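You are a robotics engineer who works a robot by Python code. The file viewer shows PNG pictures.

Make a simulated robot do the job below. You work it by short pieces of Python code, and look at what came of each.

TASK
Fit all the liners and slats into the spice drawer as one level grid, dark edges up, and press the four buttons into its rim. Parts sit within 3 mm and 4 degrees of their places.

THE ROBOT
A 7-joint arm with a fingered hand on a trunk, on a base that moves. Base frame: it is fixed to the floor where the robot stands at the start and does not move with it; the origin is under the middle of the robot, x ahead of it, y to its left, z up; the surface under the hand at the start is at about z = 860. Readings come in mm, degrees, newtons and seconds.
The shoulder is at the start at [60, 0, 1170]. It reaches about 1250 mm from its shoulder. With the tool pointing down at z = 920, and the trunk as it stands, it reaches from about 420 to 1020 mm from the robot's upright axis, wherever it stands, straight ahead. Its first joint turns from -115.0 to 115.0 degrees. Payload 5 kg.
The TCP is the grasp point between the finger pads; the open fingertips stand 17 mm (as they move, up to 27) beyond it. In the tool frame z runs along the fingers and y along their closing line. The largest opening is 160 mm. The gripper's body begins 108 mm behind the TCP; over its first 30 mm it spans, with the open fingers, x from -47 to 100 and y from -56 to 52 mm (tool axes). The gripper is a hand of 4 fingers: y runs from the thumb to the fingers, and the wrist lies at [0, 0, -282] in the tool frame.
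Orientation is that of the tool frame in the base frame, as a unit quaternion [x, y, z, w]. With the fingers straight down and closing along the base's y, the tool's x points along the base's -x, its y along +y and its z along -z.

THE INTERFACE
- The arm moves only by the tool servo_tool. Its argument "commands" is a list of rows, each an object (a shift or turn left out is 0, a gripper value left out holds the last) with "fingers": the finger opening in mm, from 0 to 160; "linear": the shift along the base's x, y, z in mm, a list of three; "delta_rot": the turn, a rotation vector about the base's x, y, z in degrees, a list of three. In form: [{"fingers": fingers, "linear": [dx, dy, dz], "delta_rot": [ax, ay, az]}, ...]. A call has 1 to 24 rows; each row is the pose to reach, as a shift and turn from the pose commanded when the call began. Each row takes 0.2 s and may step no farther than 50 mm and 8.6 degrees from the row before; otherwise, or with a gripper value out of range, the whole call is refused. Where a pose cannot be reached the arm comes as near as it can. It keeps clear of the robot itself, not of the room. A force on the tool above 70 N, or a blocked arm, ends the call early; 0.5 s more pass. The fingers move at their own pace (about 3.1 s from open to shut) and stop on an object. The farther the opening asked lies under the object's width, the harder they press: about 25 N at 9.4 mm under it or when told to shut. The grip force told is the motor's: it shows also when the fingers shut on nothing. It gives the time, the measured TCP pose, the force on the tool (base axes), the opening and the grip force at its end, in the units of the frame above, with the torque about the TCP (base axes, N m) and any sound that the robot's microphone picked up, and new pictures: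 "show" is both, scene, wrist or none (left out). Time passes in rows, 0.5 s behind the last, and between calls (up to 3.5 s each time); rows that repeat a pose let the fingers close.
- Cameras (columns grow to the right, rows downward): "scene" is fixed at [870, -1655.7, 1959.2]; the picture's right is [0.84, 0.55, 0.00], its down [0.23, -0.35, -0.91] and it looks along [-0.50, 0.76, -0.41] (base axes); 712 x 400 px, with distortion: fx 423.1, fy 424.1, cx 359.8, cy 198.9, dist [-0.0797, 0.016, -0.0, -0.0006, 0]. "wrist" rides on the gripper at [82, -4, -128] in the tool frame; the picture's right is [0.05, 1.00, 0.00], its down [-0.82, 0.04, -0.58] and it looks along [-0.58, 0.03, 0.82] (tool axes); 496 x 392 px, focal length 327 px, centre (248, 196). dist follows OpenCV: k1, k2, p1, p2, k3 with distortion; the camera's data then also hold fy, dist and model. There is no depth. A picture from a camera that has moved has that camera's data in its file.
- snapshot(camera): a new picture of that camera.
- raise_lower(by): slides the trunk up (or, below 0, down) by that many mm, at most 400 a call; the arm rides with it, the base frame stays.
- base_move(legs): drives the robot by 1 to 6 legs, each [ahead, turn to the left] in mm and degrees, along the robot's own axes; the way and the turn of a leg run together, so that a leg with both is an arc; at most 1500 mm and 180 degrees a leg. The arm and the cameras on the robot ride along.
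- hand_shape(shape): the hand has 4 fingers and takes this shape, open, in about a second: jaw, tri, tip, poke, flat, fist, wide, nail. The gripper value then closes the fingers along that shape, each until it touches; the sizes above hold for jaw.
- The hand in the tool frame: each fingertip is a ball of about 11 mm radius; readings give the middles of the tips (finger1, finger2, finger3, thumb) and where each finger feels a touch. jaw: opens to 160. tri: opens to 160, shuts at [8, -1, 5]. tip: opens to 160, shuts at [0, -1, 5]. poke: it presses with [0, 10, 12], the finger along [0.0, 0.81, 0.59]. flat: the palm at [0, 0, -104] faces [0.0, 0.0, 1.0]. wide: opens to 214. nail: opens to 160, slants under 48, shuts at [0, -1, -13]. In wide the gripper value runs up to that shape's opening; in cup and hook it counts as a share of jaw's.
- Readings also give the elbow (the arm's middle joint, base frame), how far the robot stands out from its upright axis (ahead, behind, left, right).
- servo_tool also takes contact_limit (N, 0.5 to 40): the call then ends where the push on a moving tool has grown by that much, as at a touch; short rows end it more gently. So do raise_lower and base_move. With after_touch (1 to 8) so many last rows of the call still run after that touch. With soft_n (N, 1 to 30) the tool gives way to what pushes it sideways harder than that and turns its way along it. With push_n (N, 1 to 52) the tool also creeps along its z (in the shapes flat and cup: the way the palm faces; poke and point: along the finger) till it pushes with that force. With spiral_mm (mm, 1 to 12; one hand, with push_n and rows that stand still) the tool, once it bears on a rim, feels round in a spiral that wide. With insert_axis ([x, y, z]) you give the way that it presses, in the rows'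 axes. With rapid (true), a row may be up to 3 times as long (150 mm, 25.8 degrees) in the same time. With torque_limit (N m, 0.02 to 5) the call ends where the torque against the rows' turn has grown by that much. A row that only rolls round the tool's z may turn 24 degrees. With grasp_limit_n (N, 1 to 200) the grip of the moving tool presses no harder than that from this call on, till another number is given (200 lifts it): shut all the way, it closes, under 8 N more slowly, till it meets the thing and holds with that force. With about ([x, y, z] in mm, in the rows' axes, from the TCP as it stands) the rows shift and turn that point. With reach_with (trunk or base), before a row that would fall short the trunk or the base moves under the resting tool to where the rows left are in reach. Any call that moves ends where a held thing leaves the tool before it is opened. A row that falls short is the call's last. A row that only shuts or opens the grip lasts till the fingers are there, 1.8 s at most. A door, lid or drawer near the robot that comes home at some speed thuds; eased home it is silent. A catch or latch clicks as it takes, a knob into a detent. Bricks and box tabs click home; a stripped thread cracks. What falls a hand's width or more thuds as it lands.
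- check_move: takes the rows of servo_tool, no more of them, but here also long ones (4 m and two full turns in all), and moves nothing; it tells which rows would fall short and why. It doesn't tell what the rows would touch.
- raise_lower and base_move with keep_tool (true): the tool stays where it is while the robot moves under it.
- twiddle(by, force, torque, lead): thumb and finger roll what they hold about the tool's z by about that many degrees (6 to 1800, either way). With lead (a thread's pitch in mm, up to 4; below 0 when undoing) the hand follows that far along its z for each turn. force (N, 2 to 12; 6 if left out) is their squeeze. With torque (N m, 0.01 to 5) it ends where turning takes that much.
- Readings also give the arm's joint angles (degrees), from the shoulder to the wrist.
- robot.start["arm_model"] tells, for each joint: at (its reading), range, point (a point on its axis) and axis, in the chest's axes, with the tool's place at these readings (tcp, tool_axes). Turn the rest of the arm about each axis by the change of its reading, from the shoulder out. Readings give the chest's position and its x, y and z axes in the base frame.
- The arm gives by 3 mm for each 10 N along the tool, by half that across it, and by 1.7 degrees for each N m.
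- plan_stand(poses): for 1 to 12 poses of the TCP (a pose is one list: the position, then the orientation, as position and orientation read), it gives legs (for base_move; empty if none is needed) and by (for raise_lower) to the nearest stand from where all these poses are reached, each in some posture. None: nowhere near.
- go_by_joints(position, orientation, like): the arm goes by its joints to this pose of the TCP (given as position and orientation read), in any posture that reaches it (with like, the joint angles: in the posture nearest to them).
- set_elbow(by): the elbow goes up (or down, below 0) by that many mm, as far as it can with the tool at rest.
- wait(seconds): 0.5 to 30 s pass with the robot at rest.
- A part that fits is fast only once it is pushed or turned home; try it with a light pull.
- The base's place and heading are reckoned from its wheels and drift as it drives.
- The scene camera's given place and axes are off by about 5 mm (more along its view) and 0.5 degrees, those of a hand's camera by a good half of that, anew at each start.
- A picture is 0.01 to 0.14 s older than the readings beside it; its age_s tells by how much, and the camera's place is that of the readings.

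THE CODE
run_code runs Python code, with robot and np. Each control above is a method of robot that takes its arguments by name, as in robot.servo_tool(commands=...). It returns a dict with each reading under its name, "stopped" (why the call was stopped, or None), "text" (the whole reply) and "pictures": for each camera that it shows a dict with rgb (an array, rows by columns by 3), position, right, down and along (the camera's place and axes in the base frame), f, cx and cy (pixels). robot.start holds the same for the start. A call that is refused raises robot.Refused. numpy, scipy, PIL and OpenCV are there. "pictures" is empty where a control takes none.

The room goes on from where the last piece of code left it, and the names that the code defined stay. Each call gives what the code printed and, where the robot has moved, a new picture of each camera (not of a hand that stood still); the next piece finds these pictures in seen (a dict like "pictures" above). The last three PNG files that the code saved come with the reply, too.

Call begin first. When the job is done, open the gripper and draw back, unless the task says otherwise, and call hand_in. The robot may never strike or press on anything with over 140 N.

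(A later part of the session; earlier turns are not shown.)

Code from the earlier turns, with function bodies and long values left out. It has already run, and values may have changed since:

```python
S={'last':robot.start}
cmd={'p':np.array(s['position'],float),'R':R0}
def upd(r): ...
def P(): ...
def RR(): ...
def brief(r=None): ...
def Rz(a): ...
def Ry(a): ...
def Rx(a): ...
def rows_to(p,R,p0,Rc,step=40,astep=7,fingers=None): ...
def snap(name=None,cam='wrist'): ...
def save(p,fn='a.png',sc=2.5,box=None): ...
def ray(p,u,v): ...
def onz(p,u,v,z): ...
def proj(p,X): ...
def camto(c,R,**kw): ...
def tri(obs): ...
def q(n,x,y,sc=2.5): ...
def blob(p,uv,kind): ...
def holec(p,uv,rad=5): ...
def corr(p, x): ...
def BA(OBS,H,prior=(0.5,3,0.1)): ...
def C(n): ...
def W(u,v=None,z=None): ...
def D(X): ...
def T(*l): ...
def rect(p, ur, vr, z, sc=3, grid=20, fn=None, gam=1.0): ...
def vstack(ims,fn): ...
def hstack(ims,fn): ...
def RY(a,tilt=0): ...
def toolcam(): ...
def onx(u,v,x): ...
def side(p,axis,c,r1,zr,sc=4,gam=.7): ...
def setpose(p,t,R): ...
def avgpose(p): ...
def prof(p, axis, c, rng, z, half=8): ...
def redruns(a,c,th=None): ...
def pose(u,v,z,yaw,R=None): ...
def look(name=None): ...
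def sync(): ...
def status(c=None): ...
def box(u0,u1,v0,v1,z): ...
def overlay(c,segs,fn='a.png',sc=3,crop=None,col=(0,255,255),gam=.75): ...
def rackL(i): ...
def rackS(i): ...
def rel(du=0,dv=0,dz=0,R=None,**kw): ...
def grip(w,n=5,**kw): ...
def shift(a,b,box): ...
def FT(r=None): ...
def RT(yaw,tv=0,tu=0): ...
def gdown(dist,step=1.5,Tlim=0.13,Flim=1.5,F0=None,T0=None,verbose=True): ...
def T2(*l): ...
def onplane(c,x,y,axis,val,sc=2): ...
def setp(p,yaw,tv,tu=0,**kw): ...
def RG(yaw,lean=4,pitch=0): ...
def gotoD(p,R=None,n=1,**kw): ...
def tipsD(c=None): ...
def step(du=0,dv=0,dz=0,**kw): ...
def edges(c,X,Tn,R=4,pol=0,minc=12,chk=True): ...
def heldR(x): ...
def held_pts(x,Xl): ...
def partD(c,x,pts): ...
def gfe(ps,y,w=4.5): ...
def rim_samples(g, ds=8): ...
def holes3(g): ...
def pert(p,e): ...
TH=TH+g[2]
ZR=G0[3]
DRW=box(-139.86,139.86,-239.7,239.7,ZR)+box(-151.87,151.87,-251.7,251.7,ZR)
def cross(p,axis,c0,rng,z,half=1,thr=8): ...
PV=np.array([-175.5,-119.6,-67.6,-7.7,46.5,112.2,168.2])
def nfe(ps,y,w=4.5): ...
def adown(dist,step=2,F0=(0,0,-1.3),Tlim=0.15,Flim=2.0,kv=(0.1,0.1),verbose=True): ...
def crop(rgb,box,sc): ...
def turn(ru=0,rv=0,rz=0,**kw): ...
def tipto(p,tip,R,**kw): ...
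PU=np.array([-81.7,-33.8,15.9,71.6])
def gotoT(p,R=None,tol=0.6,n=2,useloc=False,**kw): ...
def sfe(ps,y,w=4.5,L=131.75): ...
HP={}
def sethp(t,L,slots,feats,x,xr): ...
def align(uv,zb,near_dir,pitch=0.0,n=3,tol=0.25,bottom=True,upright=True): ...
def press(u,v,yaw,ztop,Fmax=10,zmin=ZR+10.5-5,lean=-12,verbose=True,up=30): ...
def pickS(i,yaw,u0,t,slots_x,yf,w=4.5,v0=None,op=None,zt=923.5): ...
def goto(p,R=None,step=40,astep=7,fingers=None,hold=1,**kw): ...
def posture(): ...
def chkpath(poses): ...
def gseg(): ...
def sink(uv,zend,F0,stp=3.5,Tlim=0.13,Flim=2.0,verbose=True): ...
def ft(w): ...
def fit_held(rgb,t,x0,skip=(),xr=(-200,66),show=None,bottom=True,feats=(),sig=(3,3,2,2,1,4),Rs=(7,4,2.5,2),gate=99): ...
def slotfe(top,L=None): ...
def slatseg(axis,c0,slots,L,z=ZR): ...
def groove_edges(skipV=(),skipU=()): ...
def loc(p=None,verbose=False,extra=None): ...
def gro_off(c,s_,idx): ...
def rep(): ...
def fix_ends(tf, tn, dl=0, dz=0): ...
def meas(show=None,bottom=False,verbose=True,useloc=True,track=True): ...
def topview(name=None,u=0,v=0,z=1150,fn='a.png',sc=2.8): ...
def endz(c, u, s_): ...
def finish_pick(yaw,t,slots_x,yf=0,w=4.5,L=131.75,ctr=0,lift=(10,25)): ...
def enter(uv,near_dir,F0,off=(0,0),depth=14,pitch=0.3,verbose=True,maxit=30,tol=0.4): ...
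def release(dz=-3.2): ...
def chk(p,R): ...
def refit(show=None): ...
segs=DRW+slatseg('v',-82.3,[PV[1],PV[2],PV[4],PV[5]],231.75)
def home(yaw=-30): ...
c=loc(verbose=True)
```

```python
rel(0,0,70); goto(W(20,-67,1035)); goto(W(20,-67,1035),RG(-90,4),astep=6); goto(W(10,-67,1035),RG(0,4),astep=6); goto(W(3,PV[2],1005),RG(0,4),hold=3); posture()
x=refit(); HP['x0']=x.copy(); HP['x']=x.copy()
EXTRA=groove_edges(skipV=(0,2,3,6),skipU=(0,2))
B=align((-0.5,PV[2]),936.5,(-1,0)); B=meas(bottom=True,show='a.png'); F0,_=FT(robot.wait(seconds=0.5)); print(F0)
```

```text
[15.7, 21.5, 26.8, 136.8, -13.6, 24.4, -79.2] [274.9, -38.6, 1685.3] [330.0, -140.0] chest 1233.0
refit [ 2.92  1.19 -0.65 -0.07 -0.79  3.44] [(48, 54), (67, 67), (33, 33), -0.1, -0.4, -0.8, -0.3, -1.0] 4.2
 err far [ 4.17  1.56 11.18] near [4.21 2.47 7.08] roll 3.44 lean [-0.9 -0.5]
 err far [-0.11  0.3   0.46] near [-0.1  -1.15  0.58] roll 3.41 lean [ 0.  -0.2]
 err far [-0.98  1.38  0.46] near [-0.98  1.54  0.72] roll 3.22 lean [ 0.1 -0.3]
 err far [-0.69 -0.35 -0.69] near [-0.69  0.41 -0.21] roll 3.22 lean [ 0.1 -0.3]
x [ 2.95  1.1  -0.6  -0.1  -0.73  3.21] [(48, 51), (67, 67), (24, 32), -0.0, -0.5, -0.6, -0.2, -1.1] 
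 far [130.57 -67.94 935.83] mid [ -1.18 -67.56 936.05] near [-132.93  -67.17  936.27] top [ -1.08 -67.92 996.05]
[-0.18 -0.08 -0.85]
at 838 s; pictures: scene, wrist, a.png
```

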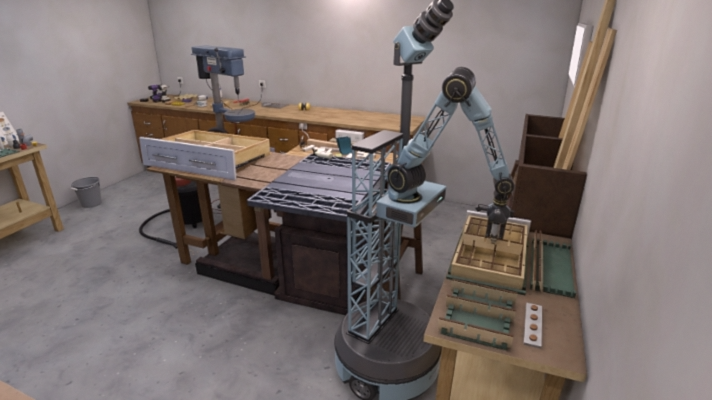

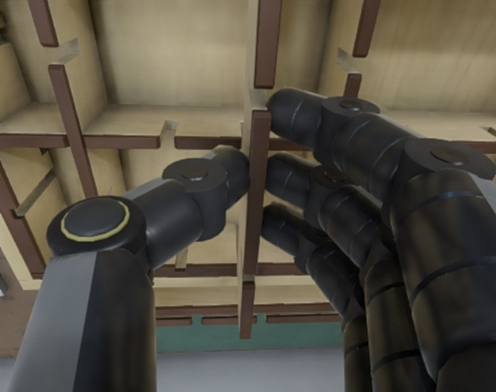

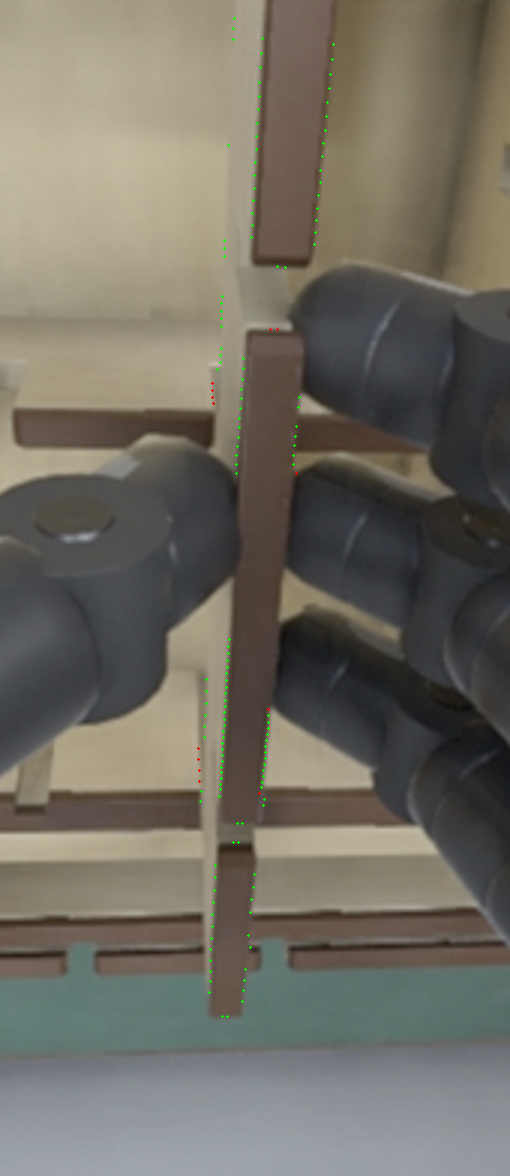

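```python
F0=(0,0,-0.78)
ok=enter((-0.7,PV[2]-0.1),(-1,0),F0,tol=0.5,maxit=40); print(ok)
if ok: ok=sink((-0.7,PV[2]),895,F0); print(ok)
B=meas(); print(tipsD(HP['c']))
```

```text
ef -0.2 en 0.5 el -0.5 zf 935.8 zn 936.3 dz 1.9 dF [0.02 0.11 0.16] Tp 0.03
 ef -0.4 en 0.1 el -0.2 zf 933.2 zn 933.4 dz 1.4 dF [-0.31  0.2  -0.25] Tp -0.01
 ef -0.0 en 0.6 el -1.1 zf 932.6 zn 933.1 dz 0.0 dF [ 0.19  0.19 -0.09] Tp -0.01
 ef -0.1 en -1.9 el -0.1 zf 931.5 zn 932.2 dz 0.0 dF [-0.21 -0.39 -0.08] Tp 0.04
 ef 0.1 en 0.6 el 0.7 zf 932.2 zn 932.7 dz 0.0 dF [ 0.24 -0.23 -0.27] Tp 0.01
 ef -1.2 en -1.0 el 0.1 zf 932.1 zn 933.0 dz 1.4 dF [-0.39 -0.12  0.17] Tp -0.02
 ef 0.5 en 0.4 el -0.2 zf 930.3 zn 931.0 dz 0.0 dF [-0.32  0.14  0.09] Tp 0.01
 ef -0.9 en -0.8 el 0.9 zf 930.3 zn 930.8 dz 0.0 dF [ 0.24 -0.17  0.33] Tp -0.02
 ef -0.9 en -0.8 el 0.9 zf 930.3 zn 930.8 dz 0.0 dF [-0.2   0.27 -0.6 ] Tp -0.04
 ef 0.5 en 0.6 el 0.5 zf 930.2 zn 930.8 dz 1.4 dF [ 0.04  0.11 -0.02] Tp -0.02
 ef 0.7 en 0.8 el 0.5 zf 928.9 zn 929.7 dz 0.0 dF [ 0.3  -0.16 -0.  ] Tp -0.02
 ef 0.2 en 0.3 el -0.2 zf 928.5 zn 929.1 dz 1.4 dF [0.03 0.38 0.27] Tp -0.02
 ef 0.7 en 0.8 el -0.1 zf 928.0 zn 928.6 dz 0.0 dF [-0.62 -0.42  0.1 ] Tp -0.02
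 ef -0.2 en 0.0 el -0.9 zf 928.0 zn 928.4 dz 1.4 dF [ 0.09  0.05 -0.05] Tp -0.00
 ef 0.1 en 0.6 el -0.0 zf 926.4 zn 927.2 dz 1.4 dF [ 0.49 -0.45 -0.16] Tp 0.00
 ef 0.2 en 0.7 el -0.9 zf 925.3 zn 926.1 dz 1.4 dF [-0.22 -0.31  0.1 ] Tp -0.01
 ef 0.2 en 0.8 el -0.3 zf 922.9 zn 923.9 dz 1.4 dF [ 0.05  0.26 -0.17] Tp 0.02
 ef 1.2 en 0.4 el -0.3 zf 922.6 zn 923.4 dz 0.0 dF [-0.14  0.83  0.32] Tp 0.01
 ef 0.7 en 0.4 el -0.4 zf 922.0 zn 922.6 dz 1.4 dF [ 0.42  0.23 -0.04] Tp -0.04
 ef 0.6 en 0.2 el -0.2 zf 920.6 zn 920.9 dz 1.4 dF [-0.3  -0.23  0.52] Tp 0.03
 ef 0.7 en 0.3 el -0.0 zf 920.1 zn 920.6 dz 1.4 dF [-0.03  0.54 -0.16] Tp 0.01
True
 was [  0.13 -67.37 917.85] dz ends 0.4 dF [0.27 0.97 1.47] T [ 0.03  0.04 -0.04]
 was [ -0.42 -68.01 915.15] dz ends -0.9 dF [0.44 3.44 7.64] T [ 0.04 -0.01 -0.02]
False
x [ 2.84  0.66 -0.65  0.25 -0.64  0.36] [(51, 53), (65, 65), (0, 0), -0.0, -0.7, -0.3, -0.4, -0.9] 
 far [131.55 -67.82 913.33] mid [ -0.2  -67.9  913.64] near [-131.94  -67.98  913.96] top [ -0.05 -71.32 973.55]
[[-26.95 -59.55 968.2 ]
 [  2.05 -58.84 968.74]
 [ 33.35 -59.56 968.27]
 [  3.38 -84.32 967.61]]
at 854 s; pictures: scene, wrist
```

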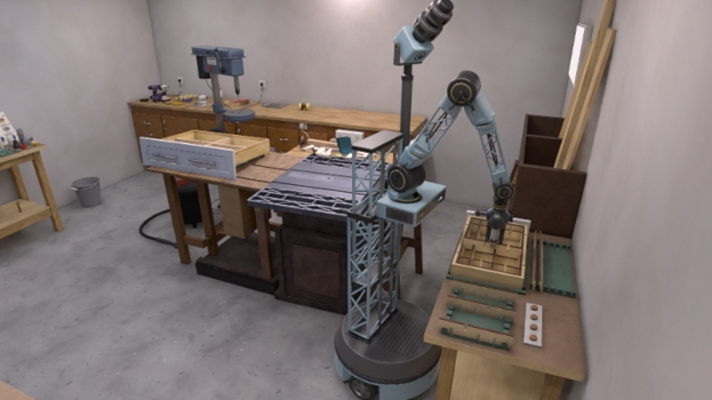

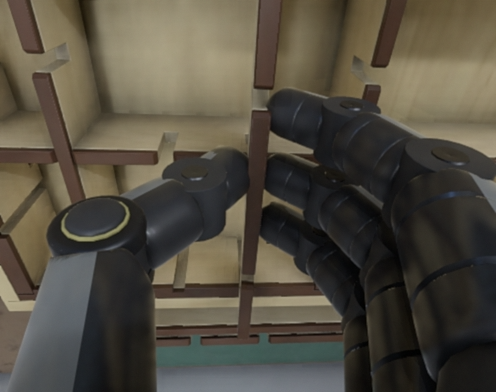

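```python
step(0,1.5,1); step(0,1.5,0,hold=3); B=meas(bottom=True,show='a.png')
```

```text
-> [  2.03 -71.6  971.1 ] F [3.27 0.02 0.53] T [-0.03  0.07 -0.09] w 4.3 
-> [  1.07 -69.77 971.3 ] F [ 3.37 -0.72  0.21] T [-0.07  0.05 -0.03] w 4.3 
x [ 2.97  0.76 -0.57  0.22 -0.71  0.11] [(50, 51), (66, 66), (5, 5), -0.3, -0.0, -0.7, -1.1, -0.4] 
 far [131.16 -64.67 912.28] mid [ -0.59 -64.81 912.65] near [-132.33  -64.95  913.02] top [ -0.41 -68.28 972.55]
at 856 s; pictures: scene, wrist, a.png
```

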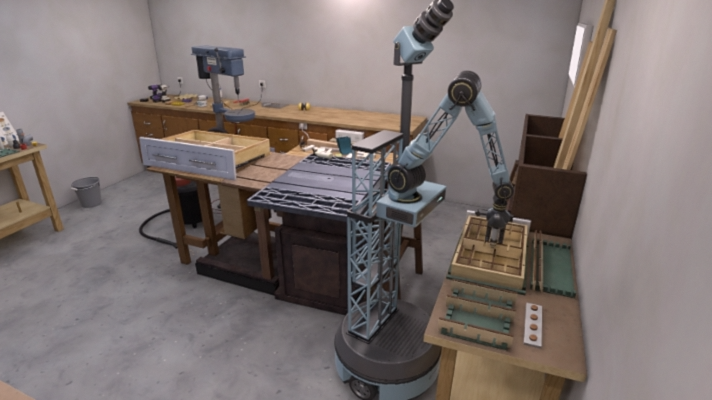

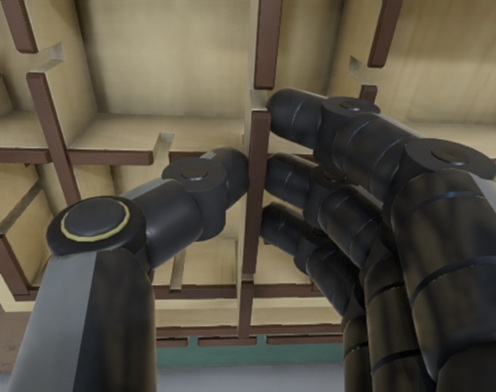

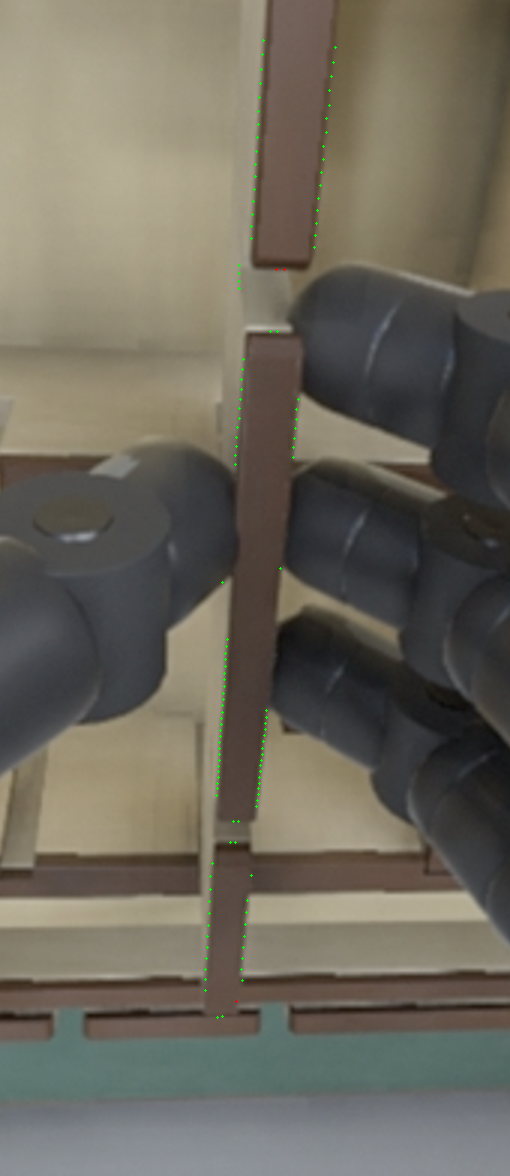

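```python
def sink2(uv,zend,F0,stp=3.0,Tlim=0.13,Flim=2.0,verbose=True):
    F0=np.array(F0,float); dF=FT()[0]-F0; uv=np.array(uv,float)
    for it in range(50):
        B=meas(verbose=False); z=B[3][2]-60; T=B[3][:2]
        if z<=zend+0.6: return True
        e=(uv-T); sh=np.where(np.abs(e)>0.6,np.clip(e*0.5,-0.8,0.8),0)
        big=np.abs(dF[:2])>1.2
        sh=np.where(big,np.clip(dF[:2]*0.22,-1,1),sh); uv=np.where(big,np.where(np.sign(dF[:2])*(uv-T)<0.5,T+np.sign(dF[:2])*0.6,uv),uv)
        dz=0 if np.abs(dF[:2]).max()>2.5 else min(stp,z-zend)
        r=rel(sh[0],sh[1],-dz,hold=2); F,Tq=FT(r); dF=F-F0; lat=np.linalg.norm(dF[:2])
        hit=dF[2]>Flim+0.6*lat or lat>9 or np.abs(Tq[:2]).max()>Tlim+0.04*lat
        if verbose or hit: print(' top',T,'zb %.1f'%z,'dz ends',round(B[0][2]-B[2][2],1),'dF',dF,'T',Tq)
        if hit: return False
    return False
HP['x0'][5]=3.5
ok=sink2((0.3,PV[2]-0.3),894,F0); print(ok); B=meas(); print(tipsD(HP['c']))
```

```text
top [ -0.41 -68.19] zb 912.5 dz ends -0.6 dF [ 0.8  -0.93  0.26] T [-0.03  0.01 -0.02]
 top [ -0.34 -68.17] zb 912.2 dz ends 0.2 dF [ 1.72 -0.81  0.6 ] T [-0.03 -0.   -0.03]
 top [  0.24 -67.7 ] zb 909.8 dz ends -0.7 dF [ 2.36 -1.48  0.53] T [-0.04  0.01 -0.02]
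 top [  0.5  -67.18] zb 906.5 dz ends -0.0 dF [-0.05 -0.34 -0.37] T [-0.01  0.   -0.07]
 top [  1.42 -67.8 ] zb 902.7 dz ends -1.7 dF [-0.15 -0.37  0.2 ] T [-0.04  0.03 -0.02]
 top [  1.28 -67.51] zb 900.8 dz ends -1.6 dF [ 0.02 -1.35  0.86] T [-0.05  0.02 -0.06]
 top [  1.05 -66.98] zb 897.5 dz ends -0.0 dF [-0.26 -0.33  0.48] T [ 0.01 -0.02 -0.03]
True
x [ 2.9   0.92 -0.59  0.28 -0.61  3.5 ] [(53, 54), (66, 66), (0, 0), -0.1, -0.1, -1.1, -0.4, -0.9] 
 far [132.02 -67.78 892.75] mid [  0.27 -67.66 893.33] near [-131.48  -67.54  893.9 ] top [  0.53 -67.61 953.33]
[[-26.3  -56.08 948.03]
 [  2.71 -55.42 948.52]
 [ 33.31 -55.68 947.84]
 [  4.   -80.9  947.47]]
at 861 s; pictures: scene, wrist
```

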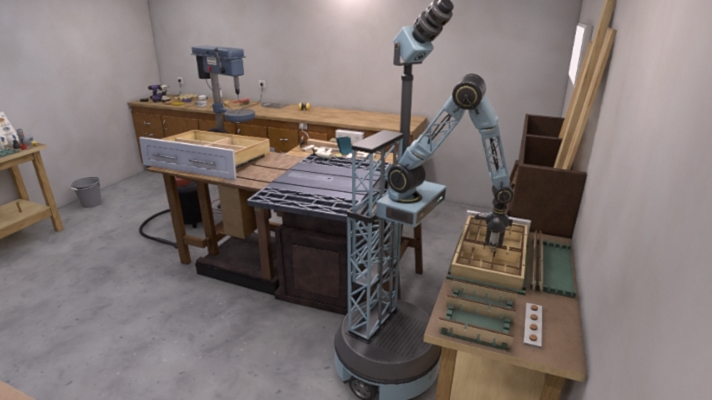

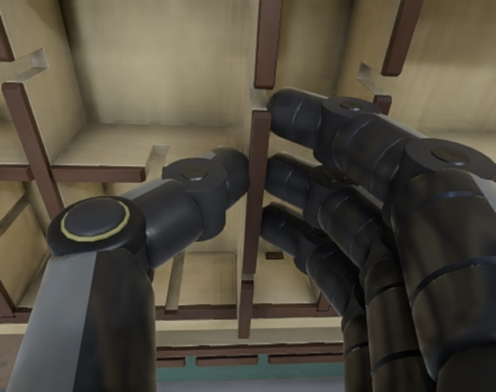

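```python
release(-1.5)
r=goto(W(-45,PV[2]-25,1060),RG(0,5),fingers=100,hold=4); c=loc(); posture()
segs=DRW+slatseg('u',PV[2],[PU[1],PU[3]],131.75)
overlay(c,segs,fn='a.png',crop=(170,0,430,300),sc=4)
for u in (-100,-60,-10,45,100,120):
    print(u,cross(c,'v',u,(PV[2]-12,PV[2]+12),ZR))
```

```text
-> [  2.22 -68.58 952.1 ] F [ 0.24 -0.16 -0.86] T [-0.   -0.02 -0.03] w 4.3 
(array([-0.18, -0.21, -0.37]), array([-0.01,  0.02,  0.02]))
-> [  4.05 -68.63 990.1 ] F [-0.43  0.09  0.69] T [0.01 0.04 0.02] w 17.1 
[29.7, 11.0, 35.1, 141.3, -2.7, 30.0, -93.9] [183.3, -42.4, 1717.5] [340.0, -140.0] chest 1233.8
-100 [-77.7 -74.1 -72.3 -70.8 -65.  -63.4]
-60 [-77.7 -72.2 -70.5 -63.9]
-10 [-77.6 -74.1 -72.2 -64. ]
45 [-77.7 -72.  -63.8]
100 [-75.5 -72.2 -64.1]
120 [-78.1 -72.5 -63.9]
at 866 s; pictures: scene, wrist, a.png
```

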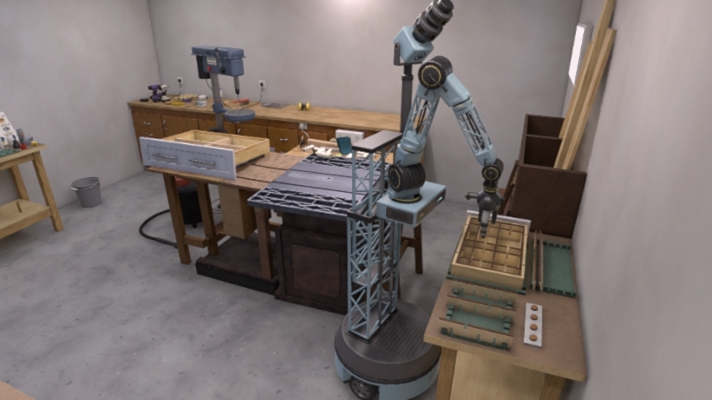

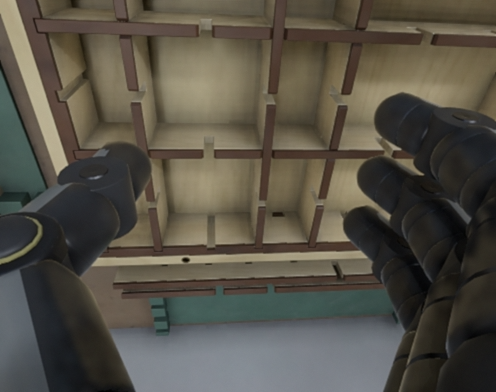

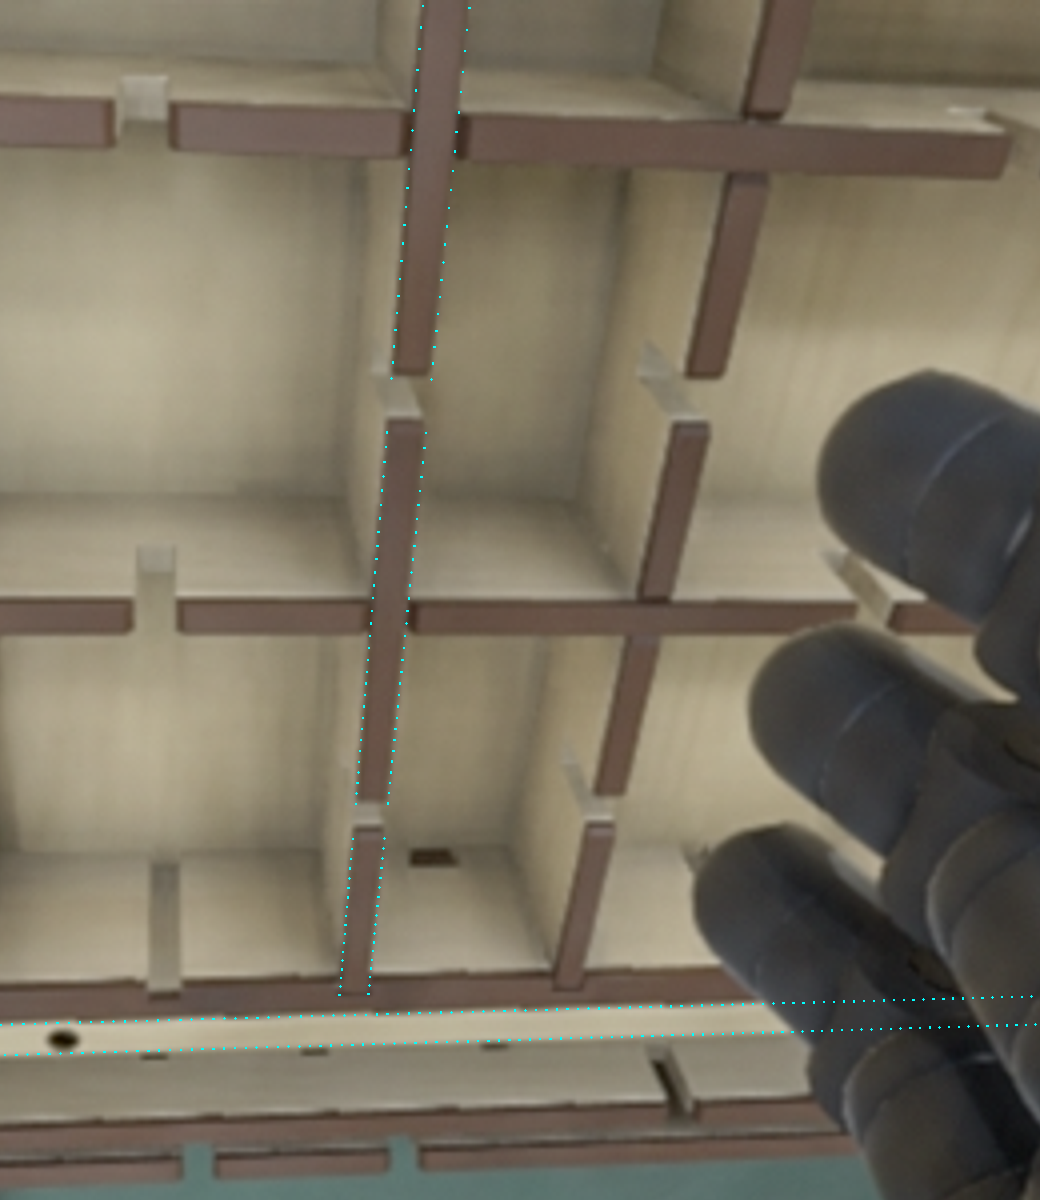

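```python
EXTRA=groove_edges(skipV=(0,2,3,6),skipU=(0,2))
goto(W(100,0,1060),RG(0,5),fingers=70); posture()
r=goto(W(200,0,1050),RG(45,5),fingers=70); posture()
r=goto(W(212,0,1020),RG(90,5),fingers=70,hold=3); posture(); c=loc(verbose=True)
for v in (-20,20,80,160):
    print(v,cross(c,'u',v,(185,245),926),cross(c,'u',v,(205,245),923))
for u in (196,217): print(u,cross(c,'v',u,(-60,245),926 if u<200 else 924))
rect(c,(170,270),(-60,250),925,sc=4,fn='a.png',gam=.75)
```

```text
[11.3, 23.7, 31.5, 122.4, -12.2, 36.9, -73.4] [296.7, -23.3, 1678.6] [320.0, -150.0] chest 1233.8
[13.4, 37.8, 39.2, 104.6, -24.5, 50.4, -109.4] [391.2, -52.7, 1608.6] [350.0, -90.0] chest 1233.8
[16.0, 45.3, 46.0, 101.9, -37.1, 55.1, -144.7] [430.3, -76.2, 1562.9] [360.0, -50.0] chest 1233.8
loc [ 1.25  0.04 -0.35] [ 0.   -0.02 -0.02] 127 1
-20 [187.  192.2 199.5 201.  202.5 206.2 208.3 211.3 213.1 219.9 221.6 223.2 234.6 237.4] [205.8 211.  212.9 219.8 221.4 223.1 234.5 237.5]
20 [186.4 192.3 199.5 201.1 211.2 212.9 219.9 221.7 233.6 237.5 239.9] [210.9 212.7 219.8 221.5 233.1 234.8 237.6 240.7]
80 [192.3 199.8 201.5 206.5 208.9 211.1 213.1 219.9 221.7 233.7 237.6 239.9] [206.7 209.2 210.8 212.8 219.7 221.5 232.6 237.7 239.9]
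160 [192.1 199.8 201.7 207.1 210.3 213.  219.9 221.7 232.2] [206.9 210.1 212.7 219.7 221.6 223.4 232.7 237.9]
196 [ 35.4  38.8  41.6  43.6  45.4  47.7 230.2]
217 [-50.9 -49.2 -42.1 -40.6 -38.1 114.9 119.2 121.6 124.  127.5 233.4]
at 871 s; pictures: scene, wrist, a.png
```

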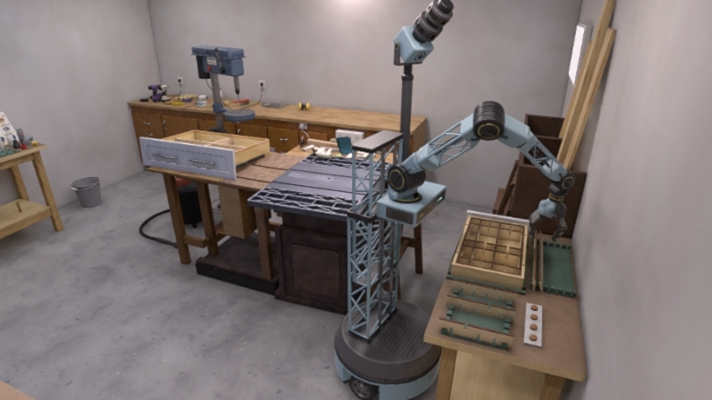

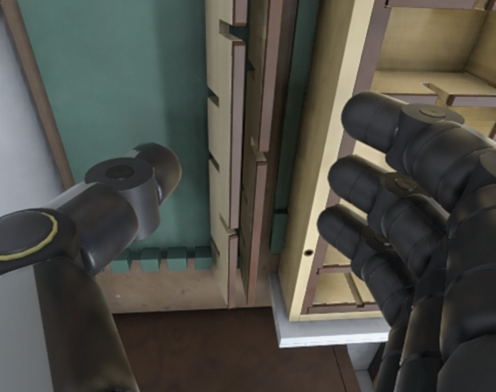

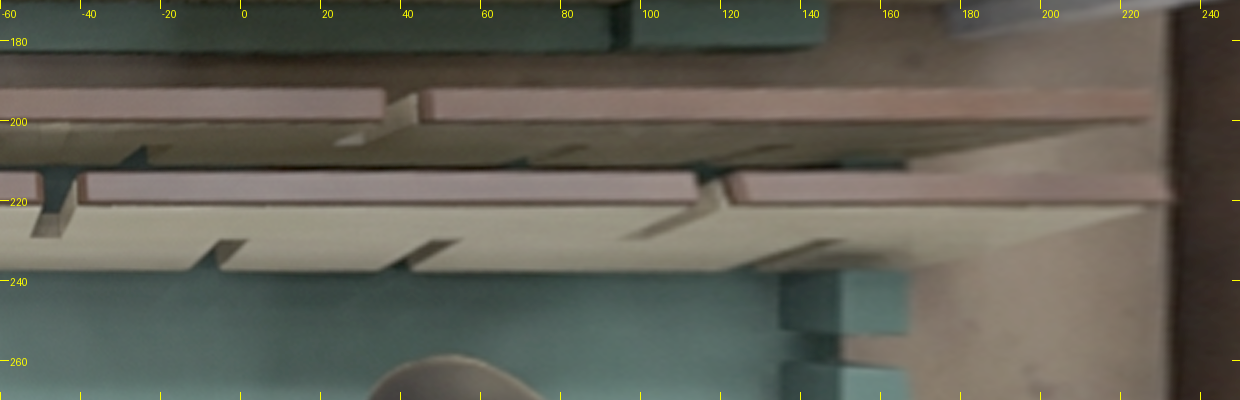

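```python
R=RG(90,8.5); 
r=grip(16,6)
while abs(S['last']['grip_width']-16)>2.5: r=grip(16,4)
tip=np.array(S['last']['fingertips'])[:3].mean(0); print(tip)
tip=np.array([0,19,6.0])
r=tipto([208.3,1,950],tip,R,hold=3); c=loc(); e=W(208.3,1,950)-(c['t_']+c['R_'].apply(tip)); print(Rz(-TH).apply(e)); r=goto(cmd['p']+e+[0,0,-11],hold=2,step=4,contact_limit=3)
c=loc(); print(tipsD(c)); print(FT())
for i in range(4):
    F,Tq=step(0,0,-1.5); 
    if F[2]>1.2: break
c=loc(); print(tipsD(c), S['last'].get('touch'))
```

```text
[-0.1  18.03  6.57]
[-2.33 -1.26  2.38]
[[209.29 -30.07 938.82]
 [208.49   0.44 938.64]
 [209.18  30.33 938.95]
 [247.12   0.07 935.96]]
(array([ 0.08,  0.17, -0.11]), array([ 0.01, -0.01, -0.01]))
-> [226.36   0.04 942.  ] F [-0.03  0.01 -0.35] T [ 0.02 -0.01  0.01] w 17.3 
-> [227.16  -1.04 941.2 ] F [ 0.29 -0.09  0.17] T [0.05 0.01 0.  ] w 17.3 
-> [227.95  -0.69 939.8 ] F [ 0.3   0.14 -0.32] T [-0.04 -0.   -0.01] w 17.3 
-> [226.81  -1.28 937.8 ] F [-0.1  -0.03 -0.78] T [0.   0.01 0.  ] w 17.3 
[[208.73 -30.32 933.63]
 [207.95   0.18 933.45]
 [208.66  30.08 933.77]
 [246.57  -0.2  930.79]] None
at 879 s; pictures: scene, wrist
```

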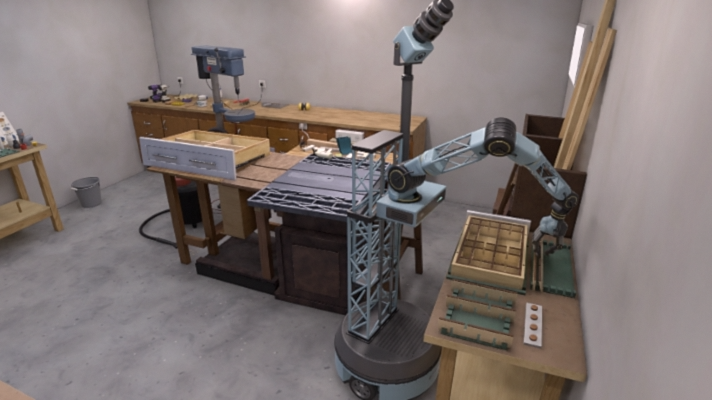

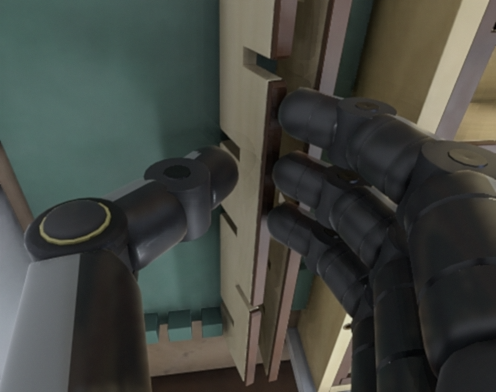

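```python
for du,dz in [(0.3,-1.0),(1,-0.8),(1,-1),(1,-1.2),(1,-1.5),(1.5,-1.5),(2,-1.5),(2,-1.5)]:
    F,Tq=step(du,0,dz); print('    ',S['last'].get('touch'))
    if np.linalg.norm(F)>5: break
c=loc(); print(tipsD(c))
for v in (80,160): print(v,cross(c,'u',v,(185,250),926))
```

```text
-> [226.16  -0.43 936.9 ] F [ 0.02 -0.18 -0.01] T [-0.01  0.01 -0.05] w 17.3 
     None
-> [228.91   0.55 935.8 ] F [0.13 0.3  0.42] T [-0.01  0.01 -0.01] w 17.3 
     None
-> [229.     1.04 935.2 ] F [-0.95 -0.41  2.51] T [0.03 0.05 0.03] w 17.4 
     [[30.2, 13.7, 15.1], [-0.4, 15.3, 15.0], [-30.1, 13.9, 15.5], None]
-> [229.81   1.49 935.5 ] F [-1.39 -0.46  3.7 ] T [-0.01  0.12  0.02] w 16.9 
     [[29.9, 14.2, 15.6], [0.4, 13.2, 14.8], [-30.0, 15.1, 15.3], None]
-> [230.32   1.49 935.4 ] F [-3.18 -0.34  8.8 ] T [0.12 0.19 0.01] w 17.0 
     [[30.4, 14.4, 15.0], [0.3, 14.4, 14.6], [-29.0, 14.1, 14.2], None]
[[210.66 -28.17 932.05]
 [211.05   2.13 931.62]
 [211.46  31.63 931.39]
 [250.99   2.54 928.16]]
80 [192.2 199.6 201.9 204.5 214.2 220.7 222.9 240.8 243.8]
160 [189.1 192.1 193.7 199.7 201.7 203.6 207.8 209.5 211.7 214.1 220.8 222.8]
at 883 s; pictures: scene, wrist
```

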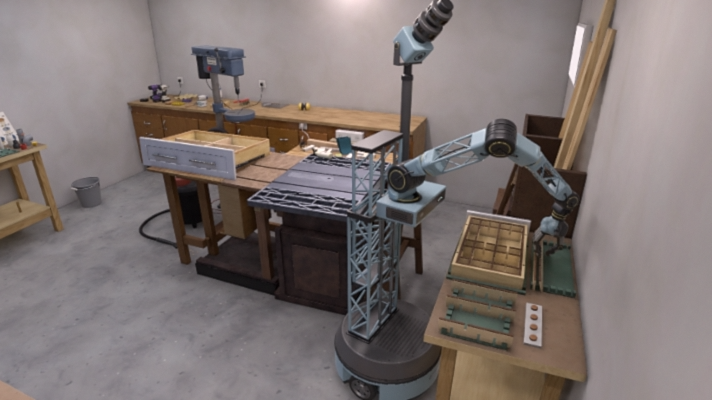

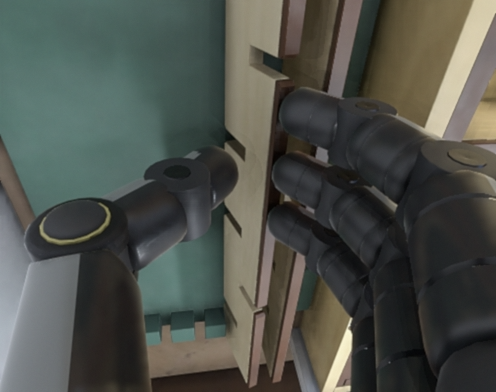

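```python
F=FT()[0]
for i in range(9):
    dz=float(np.clip((F[2]-3.5)*0.2,-1.2,1.2))+0.2
    F,Tq=step(2,0,dz); c=loc(); print('    ',tipsD(c)[1],cross(c,'u',160,(205,250),925.5),S['last'].get('touch'))
    if np.linalg.norm(F)>13: break
```

```text
-> [231.89   1.18 935.7 ] F [-2.79 -0.22  7.02] T [0.11 0.14 0.03] w 17.4 
     [212.59   2.97 931.93] [214.7 222.2 224.1] [[30.3, 14.8, 15.2], [0.1, 14.5, 14.8], [-30.4, 15.8, 14.8], None]
-> [236.18   1.75 938.  ] F [-2.19  0.53  7.57] T [0.04 0.14 0.04] w 16.9 
     [216.56   2.09 933.81] [208.1 212.5 215.7 225.7 227.6] [[30.0, 15.6, 15.7], [0.0, 14.9, 16.4], [-30.5, 15.2, 15.5], None]
-> [236.73   1.44 939.5 ] F [-0.81  0.17  4.51] T [-0.02  0.05 -0.02] w 16.1 
     [217.68   2.82 933.94] [207.9 215.9 220.6 227.4 229.3] [[29.8, 15.3, 16.5], [0.2, 15.2, 16.1], [-29.7, 15.3, 16.0], None]
-> [241.36   1.64 938.1 ] F [-0.63  0.59  4.68] T [-0.03  0.12  0.03] w 17.5 
     [221.4    1.99 934.71] [213.4 216.7 223.5 230.2 232.1] [[30.1, 15.1, 15.2], [0.0, 15.4, 14.9], [-29.5, 15.2, 14.7], None]
-> [241.28   0.22 938.5 ] F [-1.38 -0.68  6.19] T [0.08 0.15 0.04] w 17.4 
     [221.05   1.7  935.45] [205.9 216.4 223.5 230.1 232. ] [[30.3, 16.0, 16.2], None, [-30.1, 15.0, 15.9], None]
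-> [243.75   0.34 940.1 ] F [-0.3   0.35  3.54] T [0.1  0.07 0.02] w 16.9 
     [225.46   2.48 936.54] [209.3 217.7 226.5 233.2 234.9 244.7] [[29.4, 16.2, 15.7], None, [-29.8, 15.3, 15.6], None]
-> [246.08   0.8  938.5 ] F [-0.37  0.21  2.51] T [-0.02  0.06 -0.01] w 17.5 
     [227.01   2.29 935.77] [209.1 217.5 228.7 235.5 237.2 240.4] [[29.8, 14.4, 15.8], [-0.3, 15.0, 15.4], [-30.1, 15.6, 17.0], None]
-> [248.4   -0.38 939.2 ] F [-0.93 -1.06  5.95] T [0.07 0.1  0.03] w 17.2 
     [227.52  -0.17 935.48] [217.6 230.2 237.1 238.8 240.9 245.7] [[30.0, 14.8, 15.0], None, [-29.3, 14.2, 15.6], None]
-> [249.93   0.64 940.3 ] F [-2.07 -0.91  4.48] T [0.06 0.12 0.03] w 17.6 
     [230.83   1.21 936.01] [209.6 218.8 231.  237.8 239.5 242.5 246.6] [[26.1, 16.1, 18.0], [-0.8, 16.5, 17.2], [-29.9, 16.5, 15.7], None]
at 890 s; pictures: scene, wrist
```

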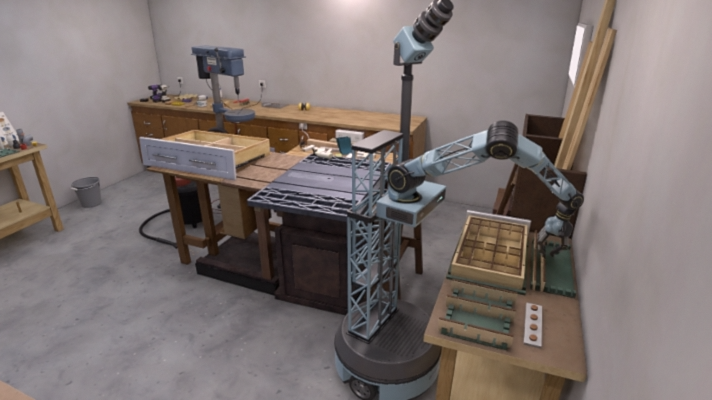

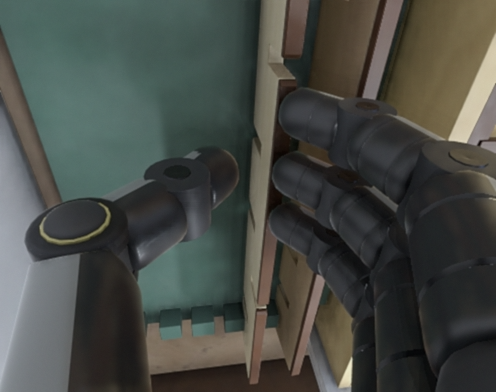

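```python
step(-0.7,0,3); step(0,0,6); c=loc(); print(tipsD(c))
for v in (60,100,160,210): print(v,cross(c,'u',v,(185,250),926))
```

```text
-> [249.4   -0.48 941.6 ] F [-0.02 -0.04  0.35] T [-0.04 -0.01  0.01] w 17.6 
-> [248.97   0.94 948.4 ] F [-0.35  0.12  0.  ] T [-0.03  0.02  0.  ] w 16.2 
[[230.53 -27.88 943.47]
 [230.55   2.23 944.13]
 [230.59  32.12 943.48]
 [269.82   2.86 940.98]]
60 [187.8 196.2 204.7 228.2 231.3 237.2 238.9 248.5]
100 [190.3 192.5 195.2 199.7 202.1 223.1 225.3 230.  237.4 239.  241.3 242.9 248.4]
160 [185.8 188.4 192.2 199.6 202.  204.4 209.7 218.9 230.3 237.2 238.9 242.1]
210 [192.  199.4 201.9 205.2 229.5 236.9 238.8 241.1]
at 892 s; pictures: scene, wrist
```

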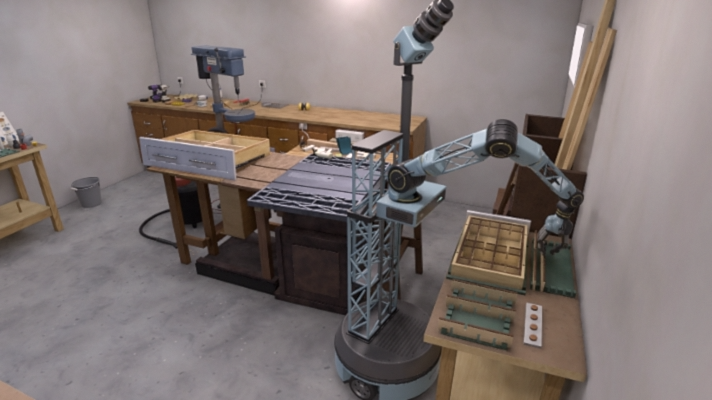

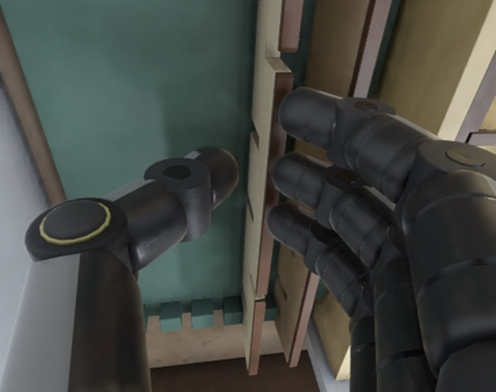

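```python
R=RG(90,6); r=goto(W(235,1,950),R,hold=2,step=5); r=gotoT([235,1,948],R,useloc=True); c=loc(); print(tipsD(c))
step(0,0,-14,step=3,contact_limit=5); step(0,0,-6,step=2,contact_limit=6); step(0,0,-5,step=1.5,contact_limit=7); c=loc(); print(tipsD(c))
finish_pick(90,8,{'top':[PV[1],PV[4],PV[5]],'bot':[PV[0],PV[2],PV[3],PV[6]]},L=231.75,ctr=1)
```

```text
[[215.28 -29.06 942.8 ]
 [215.26   1.04 943.59]
 [215.31  30.94 943.06]
 [254.62   1.7  942.05]]
-> [233.3    0.59 934.2 ] F [-0.24  0.1  -0.22] T [ 0.    0.01 -0.02] w 16.2 
-> [234.63   0.12 928.3 ] F [0.43 0.31 0.13] T [-0.01  0.    0.01] w 17.0 
-> [235.89   0.79 928.5 ] F [2.49 0.22 1.3 ] T [-0.01  0.04 -0.01] w 16.8 stopped in row 5: the force on the tool changed by as much as was asked; the commanded pose now lies on the row's line, as far along as the tool got
[[217.02 -28.87 922.93]
 [217.33   1.93 923.07]
 [216.53  31.93 923.22]
 [256.68   2.6  921.44]]
D [234.27   1.1  927.24] cmdD [235.89   0.79 928.5 ] yaw,rx,ry [89.81  0.2   6.1 ] F [0.04 0.2  0.3 ] T [ 0.    0.02 -0.03] w 2.7 g 25.0 stop None {'mean force': [0.51, 0.33, 0.45], 'touch': [[29.5, 2.2, 5.5], [-0.1, 3.2, 5.4], [-29.3, 3.1, 6.2], [0.0, -5.7, 4.9]]}
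[[29.5, 2.2, 5.5], [-0.1, 3.2, 5.4], [-29.3, 3.1, 6.2], [0.0, -5.7, 4.9]]
rack [-1.2  -0.55  1.04 -0.15 -0.01  4.58] [(45, 50), (78, 78), (55, 56), -0.3, -1.9, -0.9, -0.4]
[[ 234.98  234.05  926.93]
 [ 234.71    2.3   926.15]
 [ 234.44 -229.45  925.37]
 [ 233.11    2.51  866.17]]
-> [234.61   1.04 934.8 ] F [-0.21  0.08 -0.95] T [-0.01  0.    0.01] w 2.7 
-> [234.14   2.26 962.  ] F [-0.41 -0.   -1.06] T [-0.05 -0.02  0.01] w 2.6 
lifted [-1.22 -0.5   1.04 -0.33  0.02  4.95] [(47, 52), (77, 78), (52, 56), -0.2, -1.9, -0.9, -0.4]
at 903 s; pictures: scene, wrist, a.png
```

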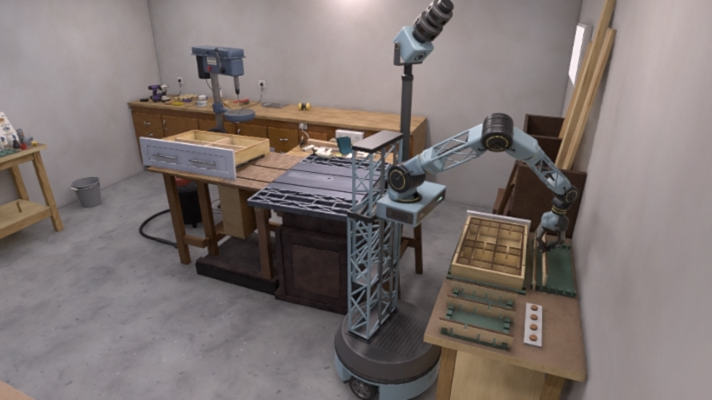

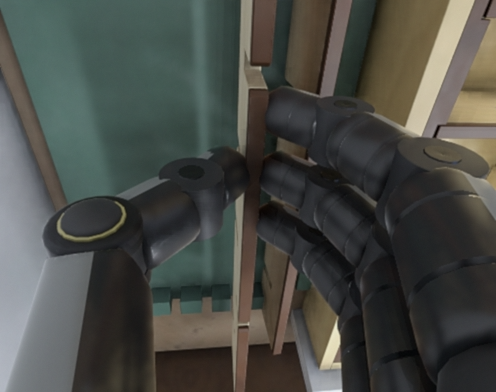

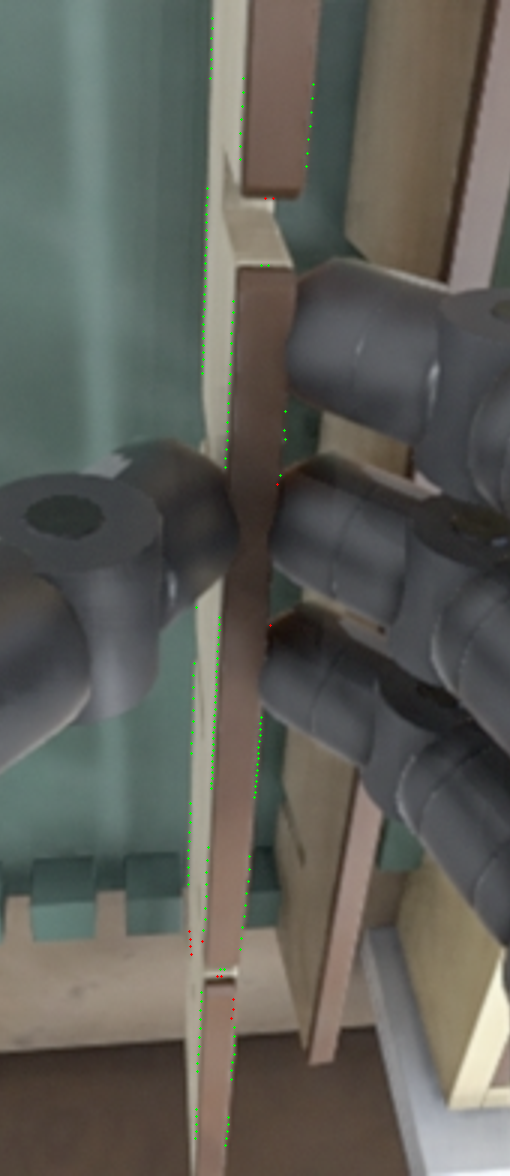

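```python
B=meas(bottom=True)
ok=adown(15,step=3,F0=(0,0,-1.2),verbose=False); B=meas(bottom=True)
if ok: ok=adown(19,step=2,F0=(0,0,-1.2)); B=meas(bottom=True)
```

```text
x [-1.23 -0.49  1.05 -0.34  0.03  4.95] [(48, 51), (77, 78), (53, 57), -0.2, -1.9, -0.9, -0.5] 
 far [233.54 235.71 899.7 ] mid [234.3    3.96 899.51] near [ 235.06 -227.79  899.32] top [235.42   3.91 959.5 ]
x [-1.25 -0.57  1.06 -0.16  0.11  4.94] [(42, 48), (78, 78), (57, 57), -0.2, -1.9, -0.6, -0.6] 
 far [234.39 234.69 886.03] mid [234.41   2.94 885.98] near [ 234.42 -228.81  885.92] top [235.62   2.92 945.96]
 z 945.2 dF [-0.49  0.04 -0.11] T [0.01 0.03 0.  ] w 2.2 
 z 943.9 dF [-0.57 -0.32 -0.26] T [ 0.06  0.03 -0.07] w 2.2 
 z 942.2 dF [ 0.39 -0.09 -0.05] T [ 0.01 -0.01  0.02] w 2.2 
 z 940.0 dF [ 0.06  0.4  -0.39] T [ 0.05 -0.01 -0.01] w 2.2 
 z 938.3 dF [-0.07  0.06  0.11] T [ 0.03  0.03 -0.03] w 2.2 
 z 935.3 dF [-0.61 -0.31  0.08] T [ 0.    0.02 -0.02] w 2.2 
 z 933.3 dF [ 0.13  0.09 -0.37] T [-0.01 -0.01 -0.02] w 2.2 
 z 930.5 dF [-0.12  0.   -0.7 ] T [0.04 0.   0.  ] w 2.2 
 z 928.9 dF [-0.41 -0.06  0.07] T [-0.02 -0.02 -0.02] w 2.2 
 z 929.2 dF [ 0.11  0.41 -0.48] T [0.01 0.01 0.01] w 2.2 
x [-1.26 -0.6   1.05 -0.11  0.13  4.83] [(42, 47), (77, 78), (54, 55), -0.2, -1.5, -0.6, -0.7] 
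 far [234.14 235.89 867.51] mid [233.89   4.14 867.26] near [ 233.64 -227.61  867.01] top [235.23   4.08 927.24]
at 914 s; pictures: scene, wrist
```

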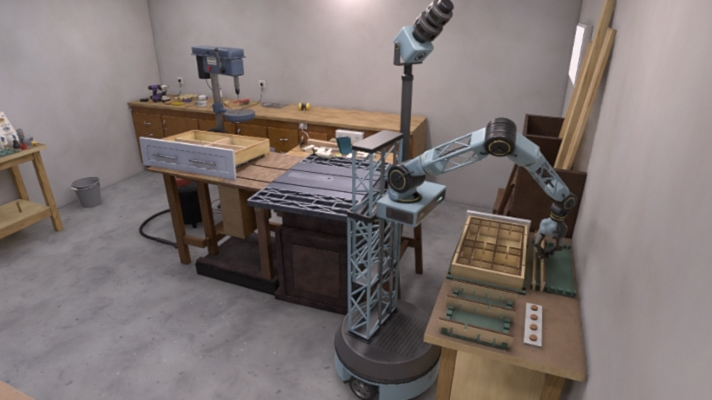

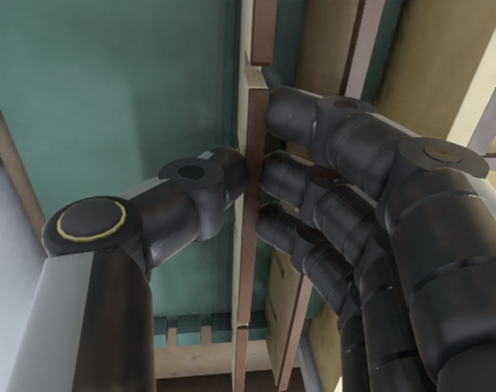

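```python
step(0,0,-1); r=grip(11,4); print(r['grip_width']); r=rel(1.5,0.5,0,R=RG(90,8.5),hold=2); print(FT())
for i in range(4):
    F,Tq=step(0,0,-1.4)
    if np.linalg.norm(F)>4: break
c=loc(); print(tipsD(c),S['last'].get('touch'))
```

```text
-> [233.81   1.1  927.  ] F [ 0.12 -0.17 -1.71] T [-0.01  0.01  0.04] w 2.2 
10.1
(array([0.11, 0.02, 0.04]), array([-0.01,  0.01,  0.01]))
-> [235.93  -0.03 926.6 ] F [ 0.06  0.49 -0.38] T [-0.01  0.04  0.01] w 10.2 
-> [236.04   0.04 924.  ] F [-0.05 -0.01 -0.37] T [-0.02 -0.01 -0.01] w 10.2 
-> [236.18   1.24 924.2 ] F [ 0.76 -0.03  0.57] T [-0.02  0.    0.02] w 10.7 
-> [235.95   1.59 922.2 ] F [ 1.2  -0.11  1.36] T [0.04 0.05 0.04] w 10.7 
[[219.32 -28.44 917.55]
 [219.79   3.06 918.01]
 [219.3   32.76 918.81]
 [252.93   2.65 915.11]] [[30.3, 36.0, 1.6], [0.0, 36.2, 2.5], None, None]
at 920 s; pictures: scene, wrist
```

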